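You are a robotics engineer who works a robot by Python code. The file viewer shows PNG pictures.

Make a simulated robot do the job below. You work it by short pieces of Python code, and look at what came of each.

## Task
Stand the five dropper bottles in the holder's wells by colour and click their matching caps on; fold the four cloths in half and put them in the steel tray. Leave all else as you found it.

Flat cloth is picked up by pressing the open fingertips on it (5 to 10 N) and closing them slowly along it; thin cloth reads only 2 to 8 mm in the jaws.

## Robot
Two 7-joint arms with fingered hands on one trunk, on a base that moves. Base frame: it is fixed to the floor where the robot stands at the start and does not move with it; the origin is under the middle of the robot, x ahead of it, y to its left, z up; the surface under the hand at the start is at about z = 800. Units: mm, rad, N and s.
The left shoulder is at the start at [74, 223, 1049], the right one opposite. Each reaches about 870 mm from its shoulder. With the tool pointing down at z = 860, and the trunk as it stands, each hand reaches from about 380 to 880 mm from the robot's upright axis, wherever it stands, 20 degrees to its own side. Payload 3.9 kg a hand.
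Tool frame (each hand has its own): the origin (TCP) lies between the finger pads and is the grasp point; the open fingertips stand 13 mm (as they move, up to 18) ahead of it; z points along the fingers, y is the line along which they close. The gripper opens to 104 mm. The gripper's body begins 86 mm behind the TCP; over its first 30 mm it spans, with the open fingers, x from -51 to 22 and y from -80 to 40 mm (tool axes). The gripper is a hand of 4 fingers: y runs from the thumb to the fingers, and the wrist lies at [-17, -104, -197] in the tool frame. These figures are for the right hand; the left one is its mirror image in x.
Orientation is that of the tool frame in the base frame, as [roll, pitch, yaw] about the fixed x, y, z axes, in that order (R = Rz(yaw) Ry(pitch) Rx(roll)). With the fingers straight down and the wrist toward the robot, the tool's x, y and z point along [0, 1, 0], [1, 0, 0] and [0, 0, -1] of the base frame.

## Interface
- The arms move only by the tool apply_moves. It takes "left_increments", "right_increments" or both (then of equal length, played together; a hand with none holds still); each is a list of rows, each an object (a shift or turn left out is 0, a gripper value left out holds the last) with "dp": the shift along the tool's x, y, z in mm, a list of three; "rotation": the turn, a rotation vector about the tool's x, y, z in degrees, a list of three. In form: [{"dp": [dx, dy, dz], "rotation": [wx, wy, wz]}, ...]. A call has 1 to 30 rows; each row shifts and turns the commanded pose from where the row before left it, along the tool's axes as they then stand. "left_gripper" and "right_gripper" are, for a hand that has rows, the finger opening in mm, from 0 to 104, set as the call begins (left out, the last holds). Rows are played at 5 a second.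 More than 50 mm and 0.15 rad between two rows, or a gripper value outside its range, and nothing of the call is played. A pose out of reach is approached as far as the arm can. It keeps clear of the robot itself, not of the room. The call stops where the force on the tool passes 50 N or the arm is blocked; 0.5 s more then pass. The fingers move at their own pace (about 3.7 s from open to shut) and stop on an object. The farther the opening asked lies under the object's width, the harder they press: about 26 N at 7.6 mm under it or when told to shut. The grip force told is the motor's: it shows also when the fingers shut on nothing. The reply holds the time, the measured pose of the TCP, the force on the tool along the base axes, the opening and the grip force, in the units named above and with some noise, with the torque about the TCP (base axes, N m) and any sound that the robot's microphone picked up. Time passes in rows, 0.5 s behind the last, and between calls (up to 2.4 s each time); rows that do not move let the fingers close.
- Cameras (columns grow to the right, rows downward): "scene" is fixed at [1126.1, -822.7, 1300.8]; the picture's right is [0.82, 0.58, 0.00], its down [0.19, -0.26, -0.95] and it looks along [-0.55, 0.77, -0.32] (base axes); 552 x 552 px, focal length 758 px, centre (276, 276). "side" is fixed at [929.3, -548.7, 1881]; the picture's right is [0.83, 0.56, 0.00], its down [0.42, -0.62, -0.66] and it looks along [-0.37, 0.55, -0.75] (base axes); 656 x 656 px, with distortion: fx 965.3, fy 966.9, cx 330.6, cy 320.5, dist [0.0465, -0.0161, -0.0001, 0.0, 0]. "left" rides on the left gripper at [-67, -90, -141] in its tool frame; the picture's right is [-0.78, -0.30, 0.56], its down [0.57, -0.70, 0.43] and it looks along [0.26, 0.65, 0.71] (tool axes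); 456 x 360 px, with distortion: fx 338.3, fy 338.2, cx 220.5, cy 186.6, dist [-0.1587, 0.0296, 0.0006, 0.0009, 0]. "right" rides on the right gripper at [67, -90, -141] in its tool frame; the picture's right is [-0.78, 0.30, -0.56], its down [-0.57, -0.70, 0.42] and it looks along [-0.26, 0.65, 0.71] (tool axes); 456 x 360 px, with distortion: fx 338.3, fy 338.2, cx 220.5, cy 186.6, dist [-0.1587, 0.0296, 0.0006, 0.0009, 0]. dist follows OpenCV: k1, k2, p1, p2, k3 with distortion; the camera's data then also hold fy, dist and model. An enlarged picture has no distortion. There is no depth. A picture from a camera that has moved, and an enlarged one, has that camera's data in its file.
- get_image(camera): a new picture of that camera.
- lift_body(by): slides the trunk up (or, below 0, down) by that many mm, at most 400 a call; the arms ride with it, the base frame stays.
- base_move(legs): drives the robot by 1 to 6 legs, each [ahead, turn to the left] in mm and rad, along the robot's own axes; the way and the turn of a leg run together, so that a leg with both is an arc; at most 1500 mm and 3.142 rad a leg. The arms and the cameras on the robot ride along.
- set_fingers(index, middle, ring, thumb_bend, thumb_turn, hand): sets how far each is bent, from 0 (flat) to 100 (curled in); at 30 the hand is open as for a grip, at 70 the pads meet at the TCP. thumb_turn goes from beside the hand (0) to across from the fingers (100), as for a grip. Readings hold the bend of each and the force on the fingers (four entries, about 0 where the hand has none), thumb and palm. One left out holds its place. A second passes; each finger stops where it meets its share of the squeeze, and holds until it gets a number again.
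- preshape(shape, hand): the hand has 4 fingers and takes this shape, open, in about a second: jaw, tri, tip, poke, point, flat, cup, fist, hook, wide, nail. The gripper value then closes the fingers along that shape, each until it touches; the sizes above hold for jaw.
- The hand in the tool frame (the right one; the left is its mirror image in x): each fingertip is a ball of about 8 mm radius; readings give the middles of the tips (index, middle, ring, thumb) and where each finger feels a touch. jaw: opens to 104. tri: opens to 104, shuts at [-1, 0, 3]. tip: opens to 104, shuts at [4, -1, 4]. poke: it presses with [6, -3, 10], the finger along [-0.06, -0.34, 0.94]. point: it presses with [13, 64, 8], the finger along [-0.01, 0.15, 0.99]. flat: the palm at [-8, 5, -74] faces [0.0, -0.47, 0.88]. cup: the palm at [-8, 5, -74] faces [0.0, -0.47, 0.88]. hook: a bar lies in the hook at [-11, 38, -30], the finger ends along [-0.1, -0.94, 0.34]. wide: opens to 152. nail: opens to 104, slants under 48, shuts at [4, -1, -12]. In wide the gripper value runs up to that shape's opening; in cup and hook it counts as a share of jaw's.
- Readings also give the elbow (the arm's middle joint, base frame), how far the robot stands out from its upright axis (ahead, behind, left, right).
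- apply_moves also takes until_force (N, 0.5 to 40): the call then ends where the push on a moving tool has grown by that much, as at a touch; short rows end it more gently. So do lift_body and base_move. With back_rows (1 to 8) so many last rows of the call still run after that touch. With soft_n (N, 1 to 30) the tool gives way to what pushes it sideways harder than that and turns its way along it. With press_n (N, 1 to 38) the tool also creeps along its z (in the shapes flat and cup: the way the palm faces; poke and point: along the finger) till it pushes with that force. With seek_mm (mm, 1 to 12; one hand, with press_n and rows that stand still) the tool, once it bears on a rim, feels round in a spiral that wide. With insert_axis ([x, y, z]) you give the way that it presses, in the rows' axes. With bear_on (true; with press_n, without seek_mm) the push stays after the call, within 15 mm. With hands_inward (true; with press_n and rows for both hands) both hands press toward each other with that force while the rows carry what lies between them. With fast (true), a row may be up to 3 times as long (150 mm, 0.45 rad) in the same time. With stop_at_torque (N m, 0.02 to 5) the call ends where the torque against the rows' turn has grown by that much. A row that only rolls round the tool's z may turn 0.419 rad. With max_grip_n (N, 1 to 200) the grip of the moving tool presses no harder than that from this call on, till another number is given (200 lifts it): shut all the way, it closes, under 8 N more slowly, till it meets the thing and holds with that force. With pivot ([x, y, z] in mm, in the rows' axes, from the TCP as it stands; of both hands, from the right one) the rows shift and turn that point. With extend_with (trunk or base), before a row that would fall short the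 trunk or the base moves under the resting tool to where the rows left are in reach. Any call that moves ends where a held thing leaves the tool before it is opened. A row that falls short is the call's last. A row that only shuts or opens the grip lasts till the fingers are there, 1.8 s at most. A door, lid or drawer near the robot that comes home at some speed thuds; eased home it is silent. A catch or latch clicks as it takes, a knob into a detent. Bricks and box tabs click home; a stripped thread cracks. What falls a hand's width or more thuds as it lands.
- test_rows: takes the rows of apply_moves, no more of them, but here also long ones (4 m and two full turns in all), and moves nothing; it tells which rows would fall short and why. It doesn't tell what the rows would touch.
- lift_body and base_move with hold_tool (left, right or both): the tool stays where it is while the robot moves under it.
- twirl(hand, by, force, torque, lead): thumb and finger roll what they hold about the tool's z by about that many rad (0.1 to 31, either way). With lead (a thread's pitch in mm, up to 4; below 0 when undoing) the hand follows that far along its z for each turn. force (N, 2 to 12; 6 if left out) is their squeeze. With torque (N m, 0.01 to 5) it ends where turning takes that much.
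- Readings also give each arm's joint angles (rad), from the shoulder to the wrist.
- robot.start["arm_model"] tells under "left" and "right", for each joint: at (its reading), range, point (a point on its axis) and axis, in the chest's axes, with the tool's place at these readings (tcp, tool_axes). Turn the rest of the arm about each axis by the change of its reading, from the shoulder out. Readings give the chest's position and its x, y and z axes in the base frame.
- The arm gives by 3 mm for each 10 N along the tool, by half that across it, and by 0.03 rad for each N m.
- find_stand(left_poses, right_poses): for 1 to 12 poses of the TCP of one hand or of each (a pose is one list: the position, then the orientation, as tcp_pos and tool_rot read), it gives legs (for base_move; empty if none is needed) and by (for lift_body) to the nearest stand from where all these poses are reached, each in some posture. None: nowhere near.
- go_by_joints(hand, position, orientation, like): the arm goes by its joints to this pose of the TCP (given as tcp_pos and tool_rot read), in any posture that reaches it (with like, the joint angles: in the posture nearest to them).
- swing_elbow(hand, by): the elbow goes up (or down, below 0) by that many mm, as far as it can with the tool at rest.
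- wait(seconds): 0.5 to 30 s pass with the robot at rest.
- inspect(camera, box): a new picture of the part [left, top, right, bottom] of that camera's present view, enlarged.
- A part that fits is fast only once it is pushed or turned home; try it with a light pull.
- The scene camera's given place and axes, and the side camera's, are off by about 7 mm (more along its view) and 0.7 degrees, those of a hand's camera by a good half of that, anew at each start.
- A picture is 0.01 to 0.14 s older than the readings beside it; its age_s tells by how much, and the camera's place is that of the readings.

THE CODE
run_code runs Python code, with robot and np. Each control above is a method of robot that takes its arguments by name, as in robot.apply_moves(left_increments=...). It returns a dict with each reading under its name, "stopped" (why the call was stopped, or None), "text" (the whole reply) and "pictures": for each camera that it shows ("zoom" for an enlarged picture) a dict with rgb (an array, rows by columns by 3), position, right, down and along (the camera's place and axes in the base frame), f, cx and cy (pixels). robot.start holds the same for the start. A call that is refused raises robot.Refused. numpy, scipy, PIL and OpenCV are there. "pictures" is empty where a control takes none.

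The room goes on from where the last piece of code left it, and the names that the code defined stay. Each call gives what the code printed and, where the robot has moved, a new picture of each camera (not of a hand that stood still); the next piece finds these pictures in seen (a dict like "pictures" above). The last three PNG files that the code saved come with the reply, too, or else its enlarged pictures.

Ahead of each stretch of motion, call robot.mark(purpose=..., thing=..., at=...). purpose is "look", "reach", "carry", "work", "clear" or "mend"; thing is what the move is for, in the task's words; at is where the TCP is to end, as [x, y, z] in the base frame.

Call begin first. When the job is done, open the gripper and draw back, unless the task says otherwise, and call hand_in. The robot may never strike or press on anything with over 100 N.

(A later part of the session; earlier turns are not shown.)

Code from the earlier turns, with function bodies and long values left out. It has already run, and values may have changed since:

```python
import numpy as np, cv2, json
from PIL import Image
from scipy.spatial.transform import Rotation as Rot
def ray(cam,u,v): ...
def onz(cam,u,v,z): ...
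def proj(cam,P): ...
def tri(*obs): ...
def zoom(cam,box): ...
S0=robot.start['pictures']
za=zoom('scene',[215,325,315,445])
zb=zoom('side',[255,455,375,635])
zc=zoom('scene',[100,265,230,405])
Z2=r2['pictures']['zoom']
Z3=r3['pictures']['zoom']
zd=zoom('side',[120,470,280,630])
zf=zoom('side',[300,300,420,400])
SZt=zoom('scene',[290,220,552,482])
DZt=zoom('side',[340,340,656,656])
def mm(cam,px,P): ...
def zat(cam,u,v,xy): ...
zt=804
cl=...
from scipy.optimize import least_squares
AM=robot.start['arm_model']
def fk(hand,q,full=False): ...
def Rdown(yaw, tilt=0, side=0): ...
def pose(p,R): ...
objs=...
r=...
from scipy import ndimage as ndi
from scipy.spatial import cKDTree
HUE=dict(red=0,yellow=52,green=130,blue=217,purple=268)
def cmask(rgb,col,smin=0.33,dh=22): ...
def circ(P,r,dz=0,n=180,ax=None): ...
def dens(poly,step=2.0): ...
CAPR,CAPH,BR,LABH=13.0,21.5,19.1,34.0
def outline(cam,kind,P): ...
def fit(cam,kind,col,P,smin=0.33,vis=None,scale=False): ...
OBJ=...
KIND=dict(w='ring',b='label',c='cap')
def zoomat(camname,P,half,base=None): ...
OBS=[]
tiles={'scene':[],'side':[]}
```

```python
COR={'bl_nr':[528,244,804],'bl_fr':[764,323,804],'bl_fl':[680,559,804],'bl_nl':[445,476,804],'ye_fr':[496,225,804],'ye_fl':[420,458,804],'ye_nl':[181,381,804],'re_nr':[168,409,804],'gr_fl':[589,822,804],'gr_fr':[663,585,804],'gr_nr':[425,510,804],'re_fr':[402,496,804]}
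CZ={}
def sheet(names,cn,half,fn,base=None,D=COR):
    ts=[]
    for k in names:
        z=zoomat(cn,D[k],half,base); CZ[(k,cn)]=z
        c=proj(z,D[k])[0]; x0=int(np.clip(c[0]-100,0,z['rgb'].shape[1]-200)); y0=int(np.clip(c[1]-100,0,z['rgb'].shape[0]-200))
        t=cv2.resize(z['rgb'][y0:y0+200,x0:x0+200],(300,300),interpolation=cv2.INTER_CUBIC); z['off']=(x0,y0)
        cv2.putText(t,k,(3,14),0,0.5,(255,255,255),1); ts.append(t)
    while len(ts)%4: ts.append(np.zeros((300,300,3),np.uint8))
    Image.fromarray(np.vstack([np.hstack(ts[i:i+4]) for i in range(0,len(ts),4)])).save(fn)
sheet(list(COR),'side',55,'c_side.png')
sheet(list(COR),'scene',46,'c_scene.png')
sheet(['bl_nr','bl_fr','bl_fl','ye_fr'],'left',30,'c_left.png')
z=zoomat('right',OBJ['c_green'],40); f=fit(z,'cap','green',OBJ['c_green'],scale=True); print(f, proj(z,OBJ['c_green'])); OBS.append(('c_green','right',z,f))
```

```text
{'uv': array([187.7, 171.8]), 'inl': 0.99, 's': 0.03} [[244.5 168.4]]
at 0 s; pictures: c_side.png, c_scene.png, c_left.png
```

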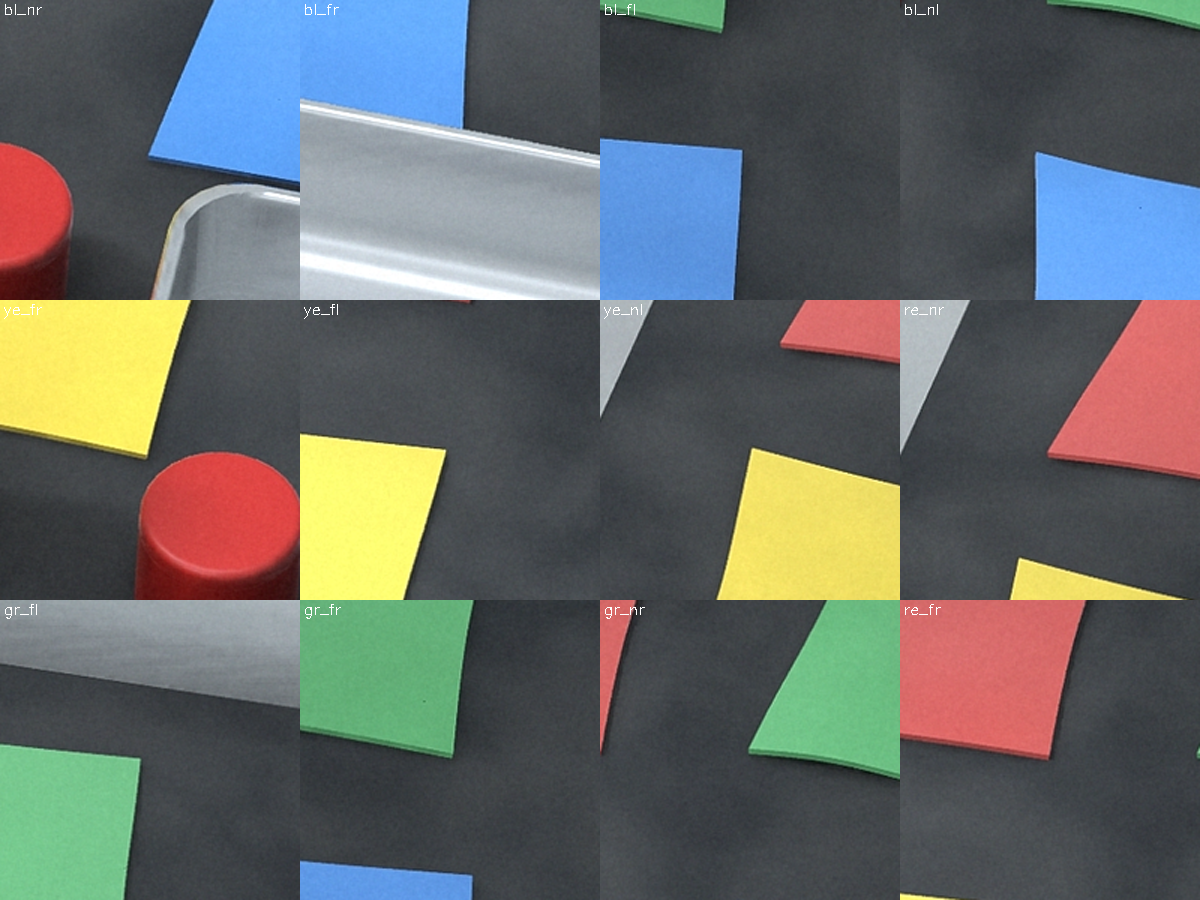

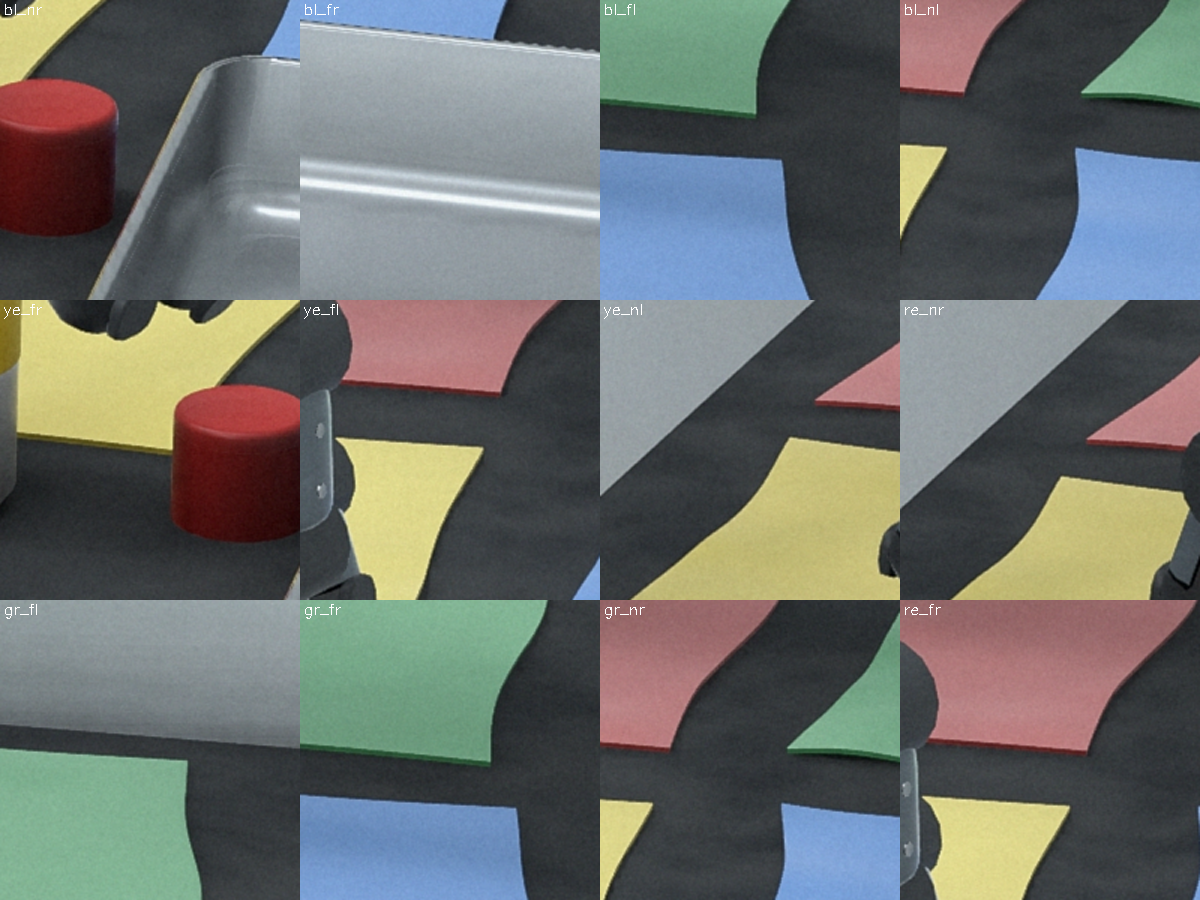

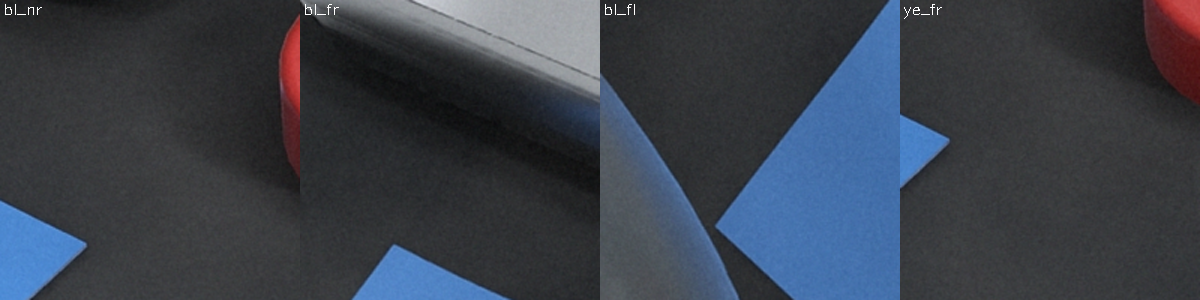

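```python
def axes(cam):
    A=np.array([cam['right'],cam['down'],cam['along']],float).T
    U,_,Vt=np.linalg.svd(A); return U@Vt
def nrm(cam,uv):
    o,d=ray(cam,*uv); x=np.linalg.solve(np.array([cam['right'],cam['down'],cam['along']],float).T,d); return x[:2]/x[2]
BO=[]  # (point, camname, viewid, pos, axes, normalized uv, sigma)
def addobs(k,cn,cam,uv,sig_mm=0.3,vid=0):
    BO.append((k,cn,vid,np.array(cam['position'],float),axes(cam),nrm(cam,uv),sig_mm))
for k,cn,z,f in OBS:
    if f['inl']>0.7 and abs(f['s'])<0.06: addobs(k,cn,z,f['uv'],0.25 if k[0]=='w' else (0.5 if abs(f['s'])<0.04 else 1.0))
man={'side':dict(bl_nr=(148,155),bl_fl=(742,150),bl_nl=(1036,152),ye_fr=(147,454),ye_fl=(446,450),ye_nl=(752,448),re_nr=(1048,454),gr_fl=(140,759),gr_fr=(453,753),gr_nr=(749,749),re_fr=(1050,755)),
'scene':dict(bl_fl=(782,160),bl_nl=(1075,148),ye_fl=(484,448),ye_nl=(790,437),re_nr=(1087,439),gr_fl=(188,761),gr_fr=(491,761),gr_nr=(787,748),re_fr=(1088,750)),
'left':dict(bl_nr=(87,244),bl_fr=(394,245),bl_fl=(716,226))}
for cn,d in man.items():
    for k,(u,v) in d.items():
        z=CZ[(k,cn)]; uv=np.array(z['off'])+(np.array([u%300,v%300])+0.5)/1.5-0.5
        addobs(k,cn,z,uv,0.5)
PT={k:np.array(v,float) for k,v in {**OBJ,**COR}.items()}
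CAL={c:np.zeros(6) for c in ('scene','side','left','right')}
EXTRA=[]  # (point name, told position, sigma xyz)
def BA(verbose=True):
    global ZT,VIEW
    names=sorted({o[0] for o in BO}); cams=list(CAL); views=sorted({(o[1],o[2]) for o in BO if o[1] in('left','right')})
    def unpack(x):
        C={c:x[6*i:6*i+6] for i,c in enumerate(cams)}; j=24
        V={v:x[j+6*i:j+6*i+6] for i,v in enumerate(views)}; j+=6*len(views)
        P={n:x[j+3*i:j+3*i+3] for i,n in enumerate(names)}; j+=3*len(names)
        return C,V,P,x[j:]
    def res(x,det=False):
        C,V,P,g=unpack(x); zt,hw,hl,hc=g[:4]; r=[];D=[]
        Rc={c:Rot.from_rotvec(np.radians(C[c][3:])).as_matrix() for c in C}
        Rv={v:Rot.from_rotvec(np.radians(V[v][3:])).as_matrix() for v in V}
        for k,cn,vid,p,A,n,s in BO:
            pp=p+A@C[cn][:3]; AA=A@Rc[cn]
            if (cn,vid) in V: pp=pp+V[(cn,vid)][:3]; AA=Rv[(cn,vid)]@AA
            X=AA.T@(P[k]-pp); e=X[:2]-n*X[2]; r+=list(e/s); D.append((k,cn,vid,e))
        if det: return D
        for c in cams:
            s=np.array([4,4,8,.4,.4,.4])*(1 if c in('scene','side') else 0.55); r+=list(C[c]/s)
        for v in views: r+=list(V[v]/np.array([1.2,1.2,1.2,.2,.2,.2]))
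        for k in names:
            if k.startswith('w_'): r.append((P[k][2]-zt-hw)/0.1)
            elif k.startswith('b_'): r.append((P[k][2]-zt-hl)/0.3)
            elif k.startswith('c_'): r.append((P[k][2]-zt-hc)/0.3)
            elif k in COR: r.append((P[k][2]-zt-1.8)/0.8)
            r+=list((P[k]-PT[k])/100)
        r+=[(hc-21.5)/0.5,(hw-30)/2,(hl-43)/2,(zt-801)/6]
        W=[P['w_'+c] for c in('purple','blue','green','yellow','red')]
        for i in range(3): r+=list((W[i]-2*W[i+1]+W[i+2])[:2]/0.1)
        for k,p,s in EXTRA:
            r+=list((P[k]-p)/np.array(s))
        return np.array(r)
    x0=np.concatenate([np.concatenate([CAL[c] for c in cams]),np.zeros(6*len(views)),np.concatenate([PT[n] for n in names]),[802,30,43,21.5]])
    s=least_squares(res,x0,loss='soft_l1',f_scale=2.5,x_scale='jac')
    C,V,P,g=unpack(s.x); CAL.update(C); PT.update(P); ZT=g[0]; VIEW=V
    if verbose:
        print('cost',round(s.cost,1),'g',g)
        for c in C: print(c,np.round(C[c],2).tolist())
        for v in V: print(v,np.round(V[v],2).tolist())
        for k in names:
            if verbose>1 or k not in COR: print(k,P[k])
        for d in res(s.x,True):
            if np.linalg.norm(d[3])>0.9: print(' big',d)
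def cal(cam,cn):
    c=dict(cam); A=axes(cam); c['position']=np.array(cam['position'])+A@CAL[cn][:3]
    A=A@Rot.from_rotvec(np.radians(CAL[cn][3:])).as_matrix(); c['right'],c['down'],c['along']=A.T; return c
BA(2)
```

```text
cost 3.6 g [797.3  29.7  45.8  21.5]
scene [0.18, 0.52, 1.62, -0.07, -0.16, -0.45]
side [0.32, -0.68, 0.35, 0.22, 0.13, 0.14]
left [-0.09, -1.06, -1.23, 0.08, -0.01, -0.0]
right [-0.35, 0.26, -1.25, -0.02, -0.02, -0.0]
('left', 0) [0.17, -0.18, 0.21, -0.01, -0.06, -0.03]
('right', 0) [-0.15, 0.06, -0.02, 0.01, 0.02, 0.0]
b_blue [ 617.3 -147.6  843.1]
b_green [355.8 -59.2 843. ]
b_purple [317.7  63.2 843.1]
b_red [563.  -58.8 843.1]
bl_fl [677.7 573.1 798.9]
bl_fr [762.2 338.7 799.1]
bl_nl [439.6 489.  799.2]
bl_nr [525.  254.9 799. ]
c_green [555.7  21.9 818.7]
c_red [516.7 217.9 818.7]
c_yellow [ 389.2 -165.9  818.8]
gr_fl [587.6 836.7 799.1]
gr_fr [662.6 599.4 799. ]
gr_nr [421.1 525.6 799.1]
re_fr [398.9 510.1 799. ]
re_nr [162.  423.3 799.1]
w_blue [465.  -98.1 827. ]
w_green [439.7 -28.4 827. ]
w_purple [ 490.3 -167.7  827. ]
w_red [389.  110.8 827. ]
w_yellow [414.4  41.2 827. ]
ye_fl [415.6 472.6 798.9]
ye_fr [492.6 235.7 799.1]
ye_nl [174.8 396.7 799.1]
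at 0 s; pictures: none, as the robot has not moved
```

```python
from scipy.spatial.transform import Slerp
ST=dict(robot.start)
def upd(r):
    ST.update({k:v for k,v in r.items() if k!='pictures'}); return r
def cur(h): return np.array(ST[h+'_tcp_pos'],float),Rot.from_euler('xyz',ST[h+'_tool_rot']).as_matrix()
def torows(p0,R0,poses):
    rows=[];p,R=p0,R0
    for q,Q in poses:
        rows.append({'dp':[float(x) for x in R.T@(np.array(q)-p)],'rotation':[float(x) for x in Rot.from_matrix(R.T@Q).as_rotvec(degrees=True)]}); p,R=np.array(q,float),Q
    return rows
def dense(p0,R0,wps,blend=35):
    P=[np.array(p0,float)]+[np.array(w[0],float) for w in wps]; Rs=[R0]
    for w in wps: Rs.append(w[1] if len(w)>1 and w[1] is not None else Rs[-1])
    n=len(P); pts=[];par=[]
    L=[np.linalg.norm(P[i+1]-P[i]) for i in range(n-1)]
    b=[0]+[min(blend,0.5*L[i-1] if i>1 else 0.8*L[i-1],0.5*L[i] if i<n-2 else 0.8*L[i]) for i in range(1,n-1)]+[0]
    for i in range(n-1):
        l=max(L[i],1e-6); s0=b[i]/l; s1=1-b[i+1]/l
        for s in np.linspace(s0,s1,30): pts.append(P[i]+(P[i+1]-P[i])*s); par.append(i+s)
        if i<n-2 and b[i+1]>0:
            l2=max(L[i+1],1e-6); A=P[i]+(P[i+1]-P[i])*s1; C=P[i+1]+(P[i+2]-P[i+1])*b[i+1]/l2
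            for t in np.linspace(0,1,20)[1:-1]:
                pts.append((1-t)**2*A+2*t*(1-t)*P[i+1]+t*t*C); par.append((i+s1)*(1-t)+(i+1+b[i+1]/l2)*t)
    pts=np.array(pts);par=np.clip(np.array(par),0,n-1); sl=Slerp(range(n),Rot.from_matrix(np.array(Rs)))
    return pts,par,sl
def sample(D,step=42,rstep=7.5,n=None,a0=1.5,a1=2.0):
    pts,par,sl=D; RR=sl(par); da=np.degrees((RR[:-1].inv()*RR[1:]).magnitude())
    ds=np.maximum(np.linalg.norm(np.diff(pts,axis=0),axis=1)/step,da/rstep)+1e-9; S=np.concatenate([[0],np.cumsum(ds)])
    def w(n):
        i=np.arange(n); return np.minimum(1,np.minimum((i+1)/(a0+0.5),(n-i)/(a1+0.8)))
    if n is None:
        n=1
        while w(n).sum()<S[-1]: n+=1
    s=np.cumsum(w(n))/w(n).sum()*S[-1]
    out=[]
    for x in s: out.append((np.array([np.interp(x,S,pts[:,j]) for j in range(3)]),sl(min(np.interp(x,S,par),par[-1])).as_matrix()))
    return out
def show(r,h='right'):
    for hh in (('left','right') if h=='both' else (h,)):
        p,R=cur(hh)
        print(hh,'t',ST['clock'],'tcp',p,'yaw',round(np.degrees(np.arctan2(R[1,1],R[0,1])),1),'z',np.round(R[:,2],3).tolist(),'F',ST[hh+'_wrist_force'],'gap',ST[hh+'_finger_gap'],'grip',ST[hh+'_gripper_force'],'| stop:',r.get('stopped'))
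    for l in r['text'].split('\n'):
        if not l.startswith(('left_','right_','clock','trunk','robot x','stands','chest')) and l.strip(): print('   >',l)
def go(h,wps,grip=None,step=42,blend=35,n=None,hold=0,quiet=False,start=None,**kw):
    p0,R0=start or cur(h); poses=sample(dense(p0,R0,wps,blend),step,n=n); rows=torows(p0,R0,poses)+[{'dp':[0,0,0]}]*hold
    a={h+'_increments':rows}
    if grip is not None: a[h+'_gripper']=grip
    r=upd(robot.apply_moves(**a,**kw))
    if not quiet: show(r,h)
    return r
def test(h,wps):
    p0,R0=cur(h); return robot.test_rows(**{h+'_increments':torows(p0,R0,wps)})['text']
PT['b_yellow']=np.array([461.,190,843]);PT['c_blue']=np.array([299.,128,819]);PT['c_purple']=np.array([508.,60,819])
def at(k,z): return np.array([PT[k][0],PT[k][1],z])
R20=Rdown(20)
tour=[]
for c in ('red','yellow','green','blue','purple'):
    tour+=[(at('b_'+c,920),R20),(at('b_'+c,852),R20),(at('b_'+c,960),R20),(at('w_'+c,960),R20),(at('w_'+c,856),R20),(at('w_'+c,920),R20)]
print(test('right',tour))
tour=[]
for c in ('red','yellow','green','blue','purple'):
    tour+=[(at('c_'+c,920),R20),(at('c_'+c,814),R20),(at('c_'+c,920),R20),(at('w_'+c,920),R20)]
print(test('right',tour))
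```

```text
right hand would fall short: row 13, 14, 15, 16, 25, 26, 27, 28 (row 13: joint 4, 6 at its end (1 is at the shoulder); short by 83.0 mm and 0.0 rad; another posture of the arm reaches the last pose; with extend_with the robot looks for a place from which the rows are in reach)
right fingertips at the last pose, as now bent (base frame): [[541.0, -136.0, 917.0], [550.0, -158.0, 916.0], [557.0, -180.0, 920.0], [434.0, -188.0, 919.0]]
right hand would fall short: row 5, 6, 7, 8, 16 (row 5: joint 4, 6 at its end (1 is at the shoulder); short by 191.0 mm and 0.0 rad; another posture of the arm reaches the last pose; with extend_with the robot looks for a place from which the rows are in reach)
right fingertips at the last pose, as now bent (base frame): [[541.0, -136.0, 917.0], [550.0, -158.0, 916.0], [557.0, -181.0, 920.0], [434.0, -188.0, 919.0]]
at 0 s; pictures: scene, side
```

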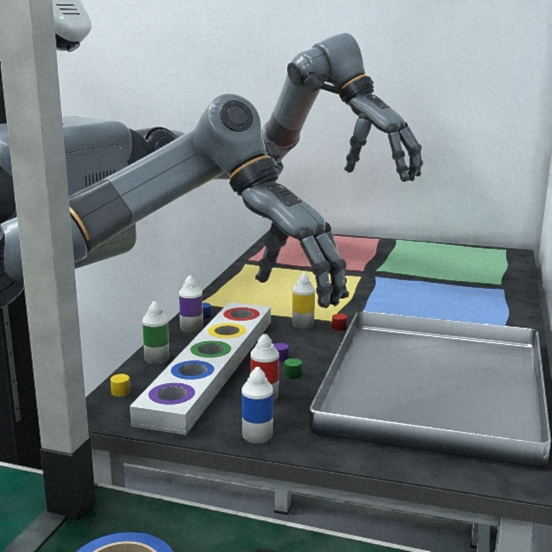

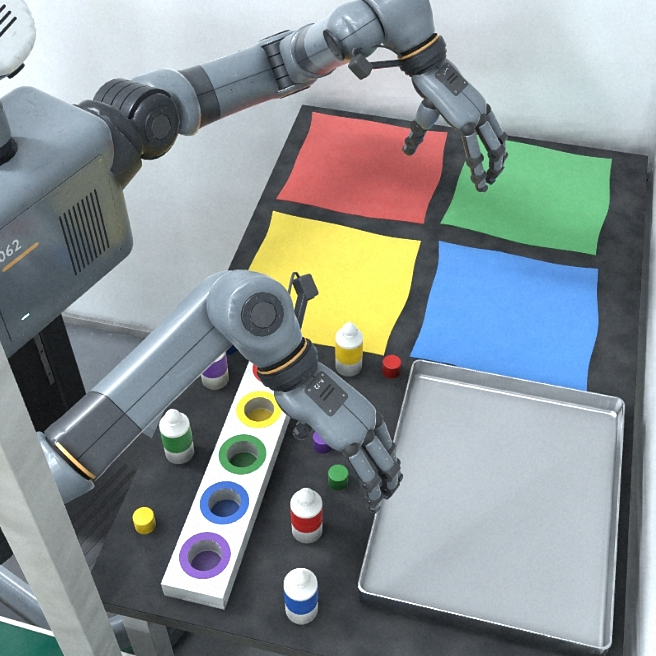

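```python
def ik(h,p,R,chest,head=0,q0=None):
    m=AM[h]; rg=np.array(m['range']); Rz=Rot.from_euler('z',head,degrees=True).as_matrix()
    pl=Rz.T@(np.array(p)-np.array(chest)); Rl=Rz.T@R; mid=rg.mean(1); half=(rg[:,1]-rg[:,0])/2
    def res(q):
        T,A=fk(h,q); return np.concatenate([T-pl,200*Rot.from_matrix(A@Rl.T).as_rotvec(),1.5*((q-mid)/half)**3])
    q0=np.clip(np.array(m['at'] if q0 is None else q0),rg[:,0]+1e-3,rg[:,1]-1e-3)
    s=least_squares(res,q0,bounds=(rg[:,0],rg[:,1]),max_nfev=60); q=s.x
    err=np.linalg.norm(res(q)[:6]); mg=np.minimum(q-rg[:,0],rg[:,1]-q); el=Rz@fk(h,q,True)[2][3]+chest
    return q,err,mg,el
for up in (100,200,280):
  for yaw in (20,40):
    print('up',up,'yaw',yaw)
    for k,z in (('b_green',950),('b_purple',950),('c_yellow',920),('c_blue',920),('c_blue',814),('c_red',814),('b_blue',852),('w_red',950),('w_purple',950)):
        q,e,mg,el=ik('right',at(k,z),Rdown(yaw),[0,0,1049+up]); print('  ',k,z,round(e,1),'j',mg.argmin()+1,round(mg.min(),2),'elbow',el)
```

```text
up 100 yaw 20
   b_green 950 2.0 j 2 0.0 elbow [ 32.5 -88.9 893.8]
   b_purple 950 7.2 j 4 0.0 elbow [ 298.6 -277.8  966.7]
   c_yellow 920 13.0 j 2 0.0 elbow [  83.8 -103.   884.9]
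   c_blue 920 0.0 j 4 0.07 elbow [ 376.7 -213.2 1219.8]
   c_blue 814 0.0 j 6 0.26 elbow [ 216.2 -250.9  896.5]
   c_red 814 0.0 j 2 0.55 elbow [ 359.  -173.8 1064. ]
   b_blue 852 0.0 j 4 0.62 elbow [ 257.9 -427.3 1045.6]
   w_red 950 0.0 j 4 0.17 elbow [ 371.4 -278.1 1211.1]
   w_purple 950 0.0 j 4 0.07 elbow [ 178.5 -479.6 1059.3]
up 100 yaw 40
   b_green 950 10.4 j 4 0.0 elbow [ 66.  -93.4 889.1]
   b_purple 950 0.0 j 6 0.05 elbow [ 105.2 -162.3  866.9]
   c_yellow 920 15.3 j 4 0.0 elbow [  95.5 -106.4  884.2]
   c_blue 920 0.0 j 4 0.05 elbow [ 370.7 -272.9 1113.3]
   c_blue 814 0.0 j 4 0.3 elbow [ 199.6 -277.2  892.4]
   c_red 814 0.0 j 2 0.62 elbow [ 356.1 -198.5 1049.1]
   b_blue 852 0.0 j 4 0.68 elbow [ 262.5 -433.1 1065.9]
   w_red 950 0.0 j 4 0.16 elbow [ 361.7 -317.8 1137.4]
   w_purple 950 0.0 j 4 0.13 elbow [ 172.4 -490.5 1088.3]
up 200 yaw 20
   b_green 950 0.0 j 4 0.02 elbow [ -12.1 -221.3  969.4]
   b_purple 950 0.2 j 4 0.19 elbow [ 121.8 -264.4  965.8]
   c_yellow 920 0.0 j 4 0.01 elbow [ -14.2 -289.9  978.1]
   c_blue 920 0.0 j 6 0.25 elbow [ 225.9 -250.4 1001.8]
   c_blue 814 0.0 j 6 0.57 elbow [ 141.5 -260.5  969.3]
   c_red 814 0.0 j 2 0.41 elbow [ 317.3 -156.  1092.8]
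   b_blue 852 0.0 j 4 0.81 elbow [ 245.3 -404.8 1096.7]
   w_red 950 0.0 j 4 0.31 elbow [ 349.7 -286.3 1151.9]
   w_purple 950 0.0 j 4 0.18 elbow [ 152.4 -466.8 1111.7]
up 200 yaw 40
   b_green 950 0.0 j 4 0.0 elbow [  -5.3 -199.8  968.6]
   b_purple 950 0.0 j 4 0.11 elbow [ 132.1 -294.5  973.8]
   c_yellow 920 0.0 j 4 0.0 elbow [  14.4 -380.4 1010.7]
   c_blue 920 0.0 j 4 0.29 elbow [ 193.7 -272.9  988.9]
   c_blue 814 0.0 j 4 0.54 elbow [ 121.7 -278.2  968.1]
   c_red 814 0.0 j 2 0.49 elbow [ 320.5 -178.3 1090.1]
   b_blue 852 0.0 j 4 0.86 elbow [ 250.2 -406.4 1104. ]
   w_red 950 0.0 j 4 0.29 elbow [ 316.3 -316.6 1107.4]
   w_purple 950 0.0 j 4 0.22 elbow [ 160.  -483.3 1151.9]
up 280 yaw 20
   b_green 950 0.0 j 4 0.11 elbow [  97.7 -413.4 1111. ]
   b_purple 950 0.0 j 4 0.33 elbow [ 104.8 -297.6 1050.1]
   c_yellow 920 0.0 j 4 0.16 elbow [  99.4 -487.4 1211.5]
   c_blue 920 0.0 j 6 0.5 elbow [ 145.2 -257.1 1049.7]
   c_blue 814 0.0 j 2 0.61 elbow [ 109.4 -253.1 1042.5]
   c_red 814 0.0 j 2 0.26 elbow [ 281.8 -122.1 1145.8]
   b_blue 852 0.0 j 4 1.04 elbow [ 229.1 -367.8 1128.9]
   w_red 950 0.0 j 6 0.53 elbow [ 218.6 -272.7 1081.2]
   w_purple 950 0.0 j 4 0.33 elbow [ 150.1 -462.9 1183.9]
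up 280 yaw 40
   b_green 950 0.0 j 4 0.1 elbow [  51.8 -390.6 1092.2]
   b_purple 950 0.0 j 4 0.26 elbow [ 109.7 -322.2 1058.5]
   c_yellow 920 0.0 j 4 0.2 elbow [ 157.5 -499.5 1290.9]
   c_blue 920 0.0 j 4 0.47 elbow [ 135.7 -278.9 1051. ]
   c_blue 814 0.0 j 2 0.69 elbow [ 116.2 -276.7 1046.9]
   c_red 814 0.0 j 2 0.34 elbow [ 290.  -144.  1144.4]
   b_blue 852 0.0 j 4 1.08 elbow [ 240.6 -371.3 1140.5]
   w_red 950 0.0 j 4 0.47 elbow [ 237.3 -304.5 1101.5]
   w_purple 950 0.0 j 4 0.36 elbow [ 152.2 -468.4 1194.4]
at 0 s; pictures: none, as the robot has not moved
```

```python
cs,cd=cal(S0['scene'],'scene'),cal(S0['side'],'side')
def vline(c1,uv1,c2,uv2):
    o1,d1=ray(c1,*uv1);o2,d2=ray(c2,*uv2)
    t=np.linalg.solve(np.array([d1[:2],-d2[:2]]).T,(o2-o1)[:2]); return (o1+t[0]*d1),(o2+t[1]*d2)
print('post',vline(cs,(55,300),cd,(45,540)))
L=(('b_green',935,20),('b_purple',935,25),('c_yellow',910,20),('c_blue',910,30),('c_red',812,40),('b_yellow',850,35),('b_blue',850,20),('w_red',935,20),('w_purple',935,20))
for back,head,up in ((60,0,150),(100,0,100),(100,0,150),(100,10,100),(100,20,100),(130,20,100),(130,20,0),(130,10,50),(160,20,0),(130,0,0)):
    ch=np.array([-back*np.cos(np.radians(head/2)),-back*np.sin(np.radians(head/2)),1049+up]); o=[]
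    for k,z,yaw in L:
        q,e,mg,el=ik('right',at(k,z),Rdown(yaw),ch,head); o.append(f'{k}:j{mg.argmin()+1} {mg.min():.2f}'+('!' if e>1 else ''))
    print(back,head,up,' '.join(o))
```

```text
post (array([ 495.1, -343.2, 1013.2]), array([ 495.1, -343.2, 1133.3]))
60 0 150 b_green:j4 0.08 b_purple:j4 0.12 c_yellow:j4 0.04 c_blue:j4 0.26 c_red:j2 0.48 b_yellow:j2 0.67 b_blue:j4 0.98 w_red:j4 0.39 w_purple:j4 0.32
100 0 100 b_green:j4 0.04 b_purple:j4 0.13 c_yellow:j4 0.10 c_blue:j4 0.26 c_red:j2 0.48 b_yellow:j2 0.69 b_blue:j6 1.05 w_red:j4 0.44 w_purple:j4 0.42
100 0 150 b_green:j4 0.11 b_purple:j4 0.20 c_yellow:j4 0.16 c_blue:j4 0.34 c_red:j2 0.40 b_yellow:j2 0.63 b_blue:j2 1.10 w_red:j4 0.50 w_purple:j4 0.47
100 10 100 b_green:j4 0.05 b_purple:j4 0.02 c_yellow:j4 0.00 c_blue:j4 0.16 c_red:j2 0.72 b_yellow:j4 0.85 b_blue:j4 0.90 w_red:j4 0.31 w_purple:j4 0.30
100 20 100 b_green:j4 0.00 b_purple:j6 0.10 c_yellow:j4 0.00 c_blue:j4 0.06 c_red:j2 0.95 b_yellow:j4 0.69 b_blue:j4 0.74 w_red:j4 0.19 w_purple:j4 0.20
130 20 100 b_green:j4 0.03 b_purple:j4 0.00 c_yellow:j4 0.00 c_blue:j4 0.13 c_red:j2 0.89 b_yellow:j4 0.80 b_blue:j4 0.88 w_red:j4 0.28 w_purple:j4 0.30
130 20 0 b_green:j4 0.00! b_purple:j4 0.00 c_yellow:j1 0.00! c_blue:j4 0.07 c_red:j6 0.96 b_yellow:j4 0.69 b_blue:j4 0.80 w_red:j4 0.26 w_purple:j4 0.30
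130 10 50 b_green:j4 0.00 b_purple:j4 0.06 c_yellow:j4 0.05 c_blue:j4 0.19 c_red:j2 0.73 b_yellow:j4 0.90 b_blue:j4 1.00 w_red:j4 0.38 w_purple:j4 0.39
160 20 0 b_green:j4 0.00 b_purple:j4 0.04 c_yellow:j4 0.06 c_blue:j4 0.15 c_red:j2 0.97 b_yellow:j4 0.81 b_blue:j4 0.94 w_red:j4 0.35 w_purple:j4 0.40
130 0 0 b_green:j4 0.10 b_purple:j4 0.19 c_yellow:j4 0.15 c_blue:j4 0.28 c_red:j2 0.53 b_yellow:j2 0.76 b_blue:j6 0.94 w_red:j4 0.51 w_purple:j4 0.55
at 0 s; pictures: none, as the robot has not moved
```

```python
L=(('b_green',935,20),('b_purple',935,25),('c_yellow',910,20),('c_blue',910,30),('c_red',812,35),('b_yellow',850,30),('b_blue',850,20),('w_red',935,20),('w_purple',935,20))
for back,head,up in ((150,0,0),(170,0,0),(190,0,0),(210,0,0)):
    ch=np.array([-back,0,1049+up]); print(back)
    for k,z,yaw in L:
        q,e,mg,el=ik('right',at(k,z),Rdown(yaw),ch,head); print('  ',k,round(e,1),np.round(mg,2).tolist(),el)
print(onz(cs,68,512,800),onz(cs,68,512,750))
```

```text
150
   b_green 0.0 [1.85, 1.45, 1.68, 0.17, 1.81, 0.59, 1.91] [ 139.7 -428.7 1044.3]
   b_purple 0.0 [1.39, 1.3, 1.28, 0.24, 1.77, 0.69, 1.63] [ 195.7 -346.4 1119.2]
   c_yellow 0.0 [2.02, 1.19, 1.84, 0.21, 1.72, 0.81, 2.18] [  68.6 -479.3 1047.8]
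   c_blue 0.0 [1.27, 1.11, 1.14, 0.33, 1.81, 0.78, 1.55] [ 214.4 -289.8 1133.5]
   c_red 0.0 [1.43, 0.46, 1.17, 0.85, 1.69, 1.13, 2.33] [ 213.7 -123.9 1035.9]
   b_yellow 0.0 [1.44, 0.72, 1.18, 1.12, 1.85, 0.95, 1.98] [ 229.9 -195.5 1054.7]
   b_blue 0.0 [1.75, 1.13, 1.57, 1.16, 1.73, 0.97, 2.64] [ 201.4 -335.1 1014.9]
   w_red 0.0 [1.22, 1.1, 1.13, 0.58, 1.71, 0.79, 1.62] [ 212.8 -282.6 1147.3]
   w_purple 0.0 [1.91, 1.45, 1.78, 0.63, 1.69, 0.75, 2.39] [ 134.6 -432.5 1034.7]
170
   b_green 0.0 [1.69, 1.39, 1.51, 0.23, 1.75, 0.71, 1.9] [ 120.  -428.4 1080.8]
   b_purple 0.0 [1.36, 1.3, 1.24, 0.3, 1.75, 0.74, 1.66] [ 175.2 -344.  1127.3]
   c_yellow 0.0 [2.04, 1.23, 1.78, 0.29, 1.71, 0.82, 2.21] [  61.  -472.6 1048.4]
   c_blue 0.0 [1.29, 1.11, 1.14, 0.39, 1.8, 0.8, 1.61] [ 195.5 -289.5 1128.8]
   c_red 0.0 [1.38, 0.35, 1.15, 0.62, 1.55, 1.17, 2.48] [ 181.4  -92.8 1039.5]
   b_yellow 0.0 [1.43, 0.68, 1.2, 1.22, 1.82, 0.97, 2.05] [ 208.8 -184.9 1052.7]
   b_blue 0.0 [1.69, 1.06, 1.54, 1.0, 1.68, 1.0, 2.72] [ 191.9 -312.  1023. ]
   w_red 0.0 [1.24, 1.08, 1.13, 0.65, 1.7, 0.81, 1.68] [ 195.5 -278.1 1141.2]
   w_purple 0.0 [1.89, 1.45, 1.78, 0.72, 1.71, 0.74, 2.44] [ 126.8 -419.8 1029.4]
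190
   b_green 0.0 [1.69, 1.43, 1.51, 0.3, 1.76, 0.72, 1.94] [ 107.3 -421.6 1076.3]
   b_purple 0.0 [1.38, 1.28, 1.26, 0.36, 1.76, 0.75, 1.72] [ 158.5 -340.8 1119. ]
   c_yellow 0.0 [1.98, 1.26, 1.72, 0.36, 1.7, 0.84, 2.24] [  52.9 -465.6 1051.4]
   c_blue 0.0 [1.3, 1.1, 1.15, 0.45, 1.79, 0.82, 1.66] [ 176.7 -288.1 1124.6]
   c_red 6.9 [1.32, 0.21, 1.04, 0.33, 1.29, 1.24, 2.66] [ 141.   -56.3 1041.5]
   b_yellow 0.0 [1.43, 0.64, 1.21, 1.14, 1.79, 1.0, 2.13] [ 187.  -171.9 1051.8]
   b_blue 0.0 [1.64, 0.95, 1.58, 0.78, 1.66, 1.01, 2.84] [ 181.9 -277.8 1027. ]
   w_red 0.0 [1.26, 1.06, 1.15, 0.73, 1.7, 0.82, 1.73] [ 178.1 -272.5 1134.9]
   w_purple 0.0 [1.74, 1.48, 1.59, 0.81, 1.62, 0.85, 2.44] [ 113.5 -415.4 1061.7]
210
   b_green 0.0 [1.66, 1.45, 1.48, 0.37, 1.75, 0.75, 1.98] [  93.5 -414.8 1079.1]
   b_purple 0.0 [1.32, 1.28, 1.19, 0.43, 1.72, 0.82, 1.75] [ 137.6 -336.  1133.5]
   c_yellow 0.0 [1.94, 1.31, 1.7, 0.44, 1.7, 0.84, 2.27] [  45.3 -457.2 1048.2]
   c_blue 0.0 [1.32, 1.08, 1.16, 0.52, 1.79, 0.84, 1.72] [ 158.2 -285.7 1120. ]
   c_red 19.2 [1.33, 0.23, 1.02, 0.33, 1.29, 1.29, 2.66] [ 123.2  -60.  1039.9]
   b_yellow 0.0 [1.41, 0.58, 1.21, 1.01, 1.74, 1.03, 2.21] [ 164.  -155.8 1052. ]
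   b_blue 1.2 [1.46, 0.77, 1.33, 0.34, 1.3, 1.11, 2.93] [ 170.7 -210.4 1057.7]
   w_red 0.0 [1.28, 1.02, 1.17, 0.81, 1.71, 0.82, 1.8] [ 161.4 -266.  1125.2]
   w_purple 0.0 [1.81, 1.36, 1.74, 0.92, 1.7, 0.76, 2.53] [ 108.9 -394.6 1032.3]
[ 550.4 -393.9  800. ] [ 492.9 -351.1  750. ]
at 0 s; pictures: none, as the robot has not moved
```

```python
robot.mark(purpose='reach',thing='red dropper bottle',at=[563,-59,850])
r=upd(robot.base_move(legs=[[-160,0]])); show(r); print(ST['robot x, y, heading'])
r=upd(robot.preshape(shape='tri',hand='right')); print(r['text'])
```

```text
right t 1.8 tcp [439.4 -36.8 968.6] yaw 0.2 z [-0.002, 0.005, -1.0] F [0.0, 0.0, 0.1] gap 103.6 grip 0.0 | stop: None
[-161.7, 0.0, 0.001]
clock: 2.7
left_tcp_pos: [320.8, 393.2, 1034.9]
left_tool_rot: [-3.133, 0.003, 1.567]
left_wrist_force: [0.2, -0.2, 0.2]
left_wrist_torque: [0.03, 0.04, 0.01]
left_finger_gap: 103.9
left_gripper_force: 0.1
left_shape: jaw
left_bend: [30.0, 30.0, 30.0, 30.0, 98.0]
left_finger forces: [0.0, 0.1, 0.0, 0.1, 0.0, 0.0]
left_fingertips: [[-12.2, 58.9, 3.2], [10.6, 60.0, 4.2], [35.0, 59.7, 0.1], [0.1, -59.5, 0.5]]
left_joint angles: [0.197, 1.346, 0.443, 2.162, 1.372, -1.682, 0.534]
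left_elbow: [-34.2, 505.3, 1004.9]
right_tcp_pos: [440.4, -36.6, 967.6]
right_tool_rot: [-3.14, -0.003, 1.574]
right_wrist_force: [0.3, 0.1, 0.3]
right_wrist_torque: [-0.01, 0.05, -0.01]
right_finger_gap: 103.9
right_gripper_force: 0.0
right_shape: tri
right_bend: [30.0, 30.0, 91.0, 30.0, 98.0]
right_finger forces: [0.1, 0.1, 0.0, 0.0, 0.0, 0.0]
right_fingertips: [[12.9, 58.9, 2.6], [-11.2, 60.1, 3.2], [-30.0, -6.1, -48.5], [0.1, -59.9, 1.2]]
right_joint angles: [1.22, 0.744, -0.852, 1.915, 0.874, -1.698, 1.194]
right_elbow: [188.8, -339.9, 1021.1]
trunk travel left (down, up): [-502.0, 438.0]
robot x, y, heading: [-161.8, 0.0, 0.001]
stands out: [680.0, 240.0, 580.0, 410.0]
chest position: [-161.1, 0.2, 1049.0]
chest axes: [[1.0, -0.0003, 0.0], [0.0003, 1.0, -0.0001], [0.0, 0.0001, 1.0]]
at 3 s; pictures: scene, right, left, side
```

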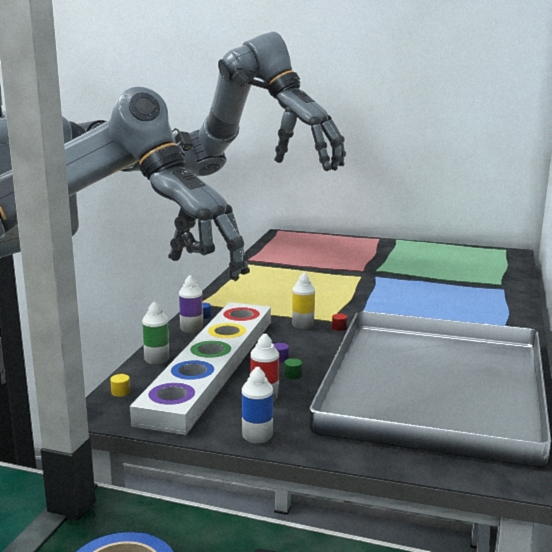

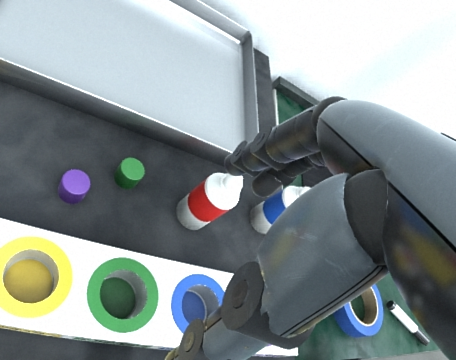

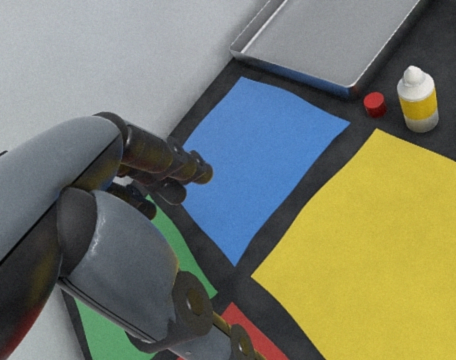

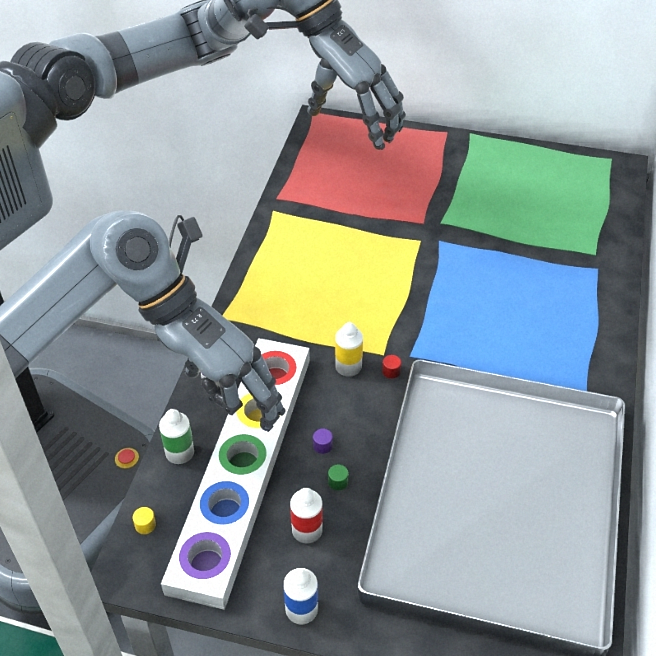

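```python
def look(cn,keys,vid,half=None,fn=None,add=True,sig=None):
    base={cn:robot.get_image(camera=cn)['pictures'][cn]}; ts=[]; out={}
    for k in keys:
        P=PT[k]; cam=cal(base[cn],cn); dist=(P-cam['position'])@cam['along']
        hf=half or max({'scene':46,'side':55}.get(cn,30),(42 if k[0]!='c' else 28)*cam['f']/dist)
        z=zoomat(cn,P,hf,{cn:cam}); vis=z['rgb'].copy(); zc_=cal(z,cn)
        f=fit(zc_,KIND[k[0]],k[2:],P,vis=vis,scale=False)
        if f:
            d=onz(zc_,*f['uv'],P[2])-P; print(k,cn,f['inl'],'shift on plane',d[:2]); out[k]=(z,f)
            if add and f['inl']>0.7: addobs(k,cn,z,f['uv'],sig or (0.25 if k[0]=='w' else 0.5),vid)
            o=outline(zc_,KIND[k[0]],P); o=o+f['uv']-proj(zc_,P)[0]
            for p in o[::4]: cv2.circle(vis,(int(round(p[0])),int(round(p[1]))),1,(255,0,255),-1)
        ts.append(cv2.resize(vis,(380,int(380*vis.shape[0]/vis.shape[1])),interpolation=cv2.INTER_AREA))
    while len(ts)%3: ts.append(np.zeros_like(ts[0]))
    Image.fromarray(np.vstack([np.hstack(ts[i:i+3]) for i in range(0,len(ts),3)])).save(fn or f'look_{cn}.png')
    return out
o=look('right',['w_yellow','w_green','w_blue','c_purple','c_green','b_red'],1)
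o=look('left',['c_red','b_yellow'],1)
o=look('side',['c_purple','w_red'],1)
```

```text
w_yellow right 0.73 shift on plane [ 1.3 -0.4]
w_green right 1.0 shift on plane [ 2.  -1.4]
w_blue right 0.59 shift on plane [ 2.9 -2.6]
c_purple right 0.76 shift on plane [ 2.5 -1.2]
c_green right 0.76 shift on plane [4.6 0.3]
b_red right 0.92 shift on plane [ 6.4 -2.9]
c_red left 0.74 shift on plane [ 0.5 -0.1]
b_yellow left 0.86 shift on plane [ 2.5 -1.2]
c_purple side 0.96 shift on plane [-0.6 -2.5]
w_red side 0.62 shift on plane [0.3 0.1]
at 3 s; pictures: look_right.png, look_left.png, look_side.png
```

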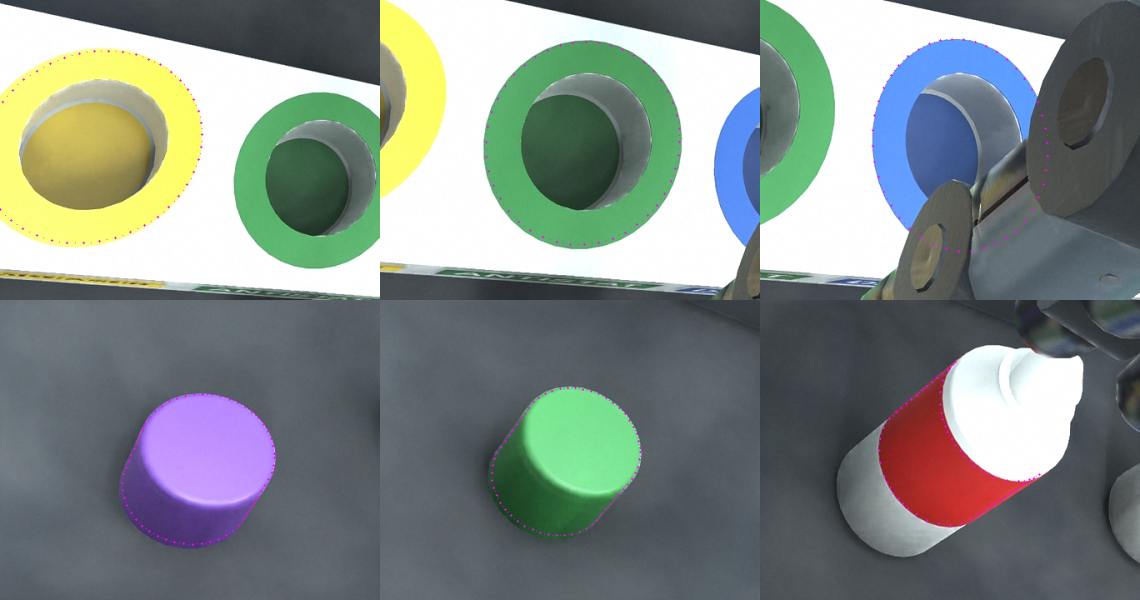

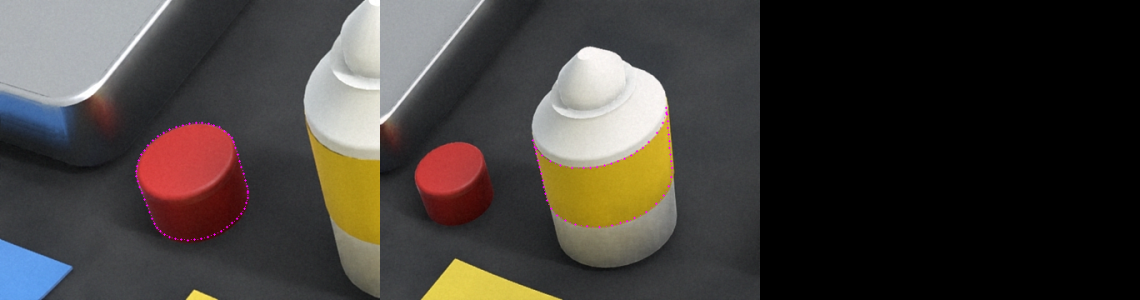

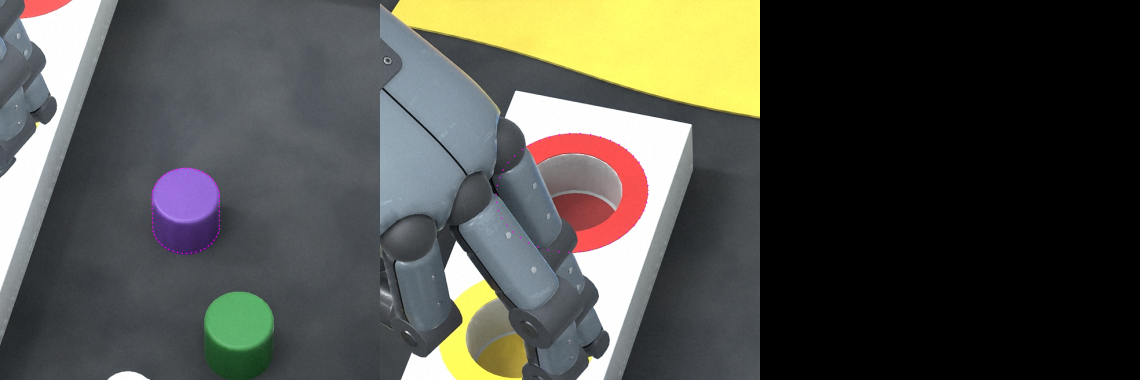

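```python
addobs('w_red','side',*[o['w_red'][0],o['w_red'][1]['uv']],0.4,1)
zz=[x for x in OBS if x[0]=='b_yellow' and x[1]=='side'][0]; addobs('b_yellow','side',zz[2],zz[3]['uv'],0.7)
BA()
```

```text
cost 6.6 g [799.1  29.9  46.5  21.5]
scene [0.76, -1.23, 1.14, -0.08, -0.21, -0.48]
side [0.43, -0.88, -0.84, 0.24, 0.1, 0.08]
left [-0.1, -1.36, -2.81, 0.1, -0.03, -0.02]
right [-1.28, 0.83, 2.11, -0.18, -0.05, 0.01]
('left', 0) [0.24, -0.22, 0.33, -0.02, -0.08, -0.01]
('left', 1) [-0.08, -0.03, 0.0, -0.0, -0.0, -0.02]
('right', 0) [-0.13, -0.01, -0.02, -0.0, 0.02, -0.0]
('right', 1) [-0.06, 0.12, -0.4, -0.0, 0.12, -0.06]
b_blue [ 617.7 -148.6  845.5]
b_green [356.5 -60.5 845.5]
b_purple [319.   61.  845.5]
b_red [563.5 -60.1 845.6]
b_yellow [461.9 188.6 845.6]
c_green [555.8  21.3 820.6]
c_purple [507.4  57.1 820.5]
c_red [516.4 217.1 820.5]
c_yellow [ 389.6 -166.8  820.6]
w_blue [465.3 -98.9 828.9]
w_green [439.9 -29.4 828.9]
w_purple [ 490.6 -168.4  828.9]
w_red [389.2 109.7 828.9]
w_yellow [414.5  40.1 828.9]
at 3 s; pictures: none, as the robot has not moved
```

```python
robot.mark(purpose='reach',thing='red dropper bottle',at=at('b_red',853).tolist())
r=go('right',[(at('b_red',945),R20),(at('b_red',905),R20)],grip=66,blend=35)
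print(ST['right_fingertips'],ST['right_elbow'])
o=look('right',['b_red','c_green'],2)
o=look('side',['b_purple','c_blue','w_red'],2)
```

```text
right t 4.4 tcp [563.5 -59.7 905.6] yaw 20.0 z [0.0, 0.003, -1.0] F [-0.2, 0.1, 0.0] gap 67.9 grip 0.0 | stop: None
   > right joints allow a turn about the tool's z of: [1.571, -1.047]
[[11.5, 40.4, 4.1], [-10.4, 41.1, 4.0], [-30.1, -6.8, -54.1], [0.1, -41.1, 2.6]] [197.8, -314.0, 1009.0]
b_red right 0.95 shift on plane [1.6 0.2]
c_green right 0.92 shift on plane [1.5 1.6]
w_red side 1.0 shift on plane [0.1 0. ]
at 4 s; pictures: scene, right, side, look_right.png, look_side.png
```

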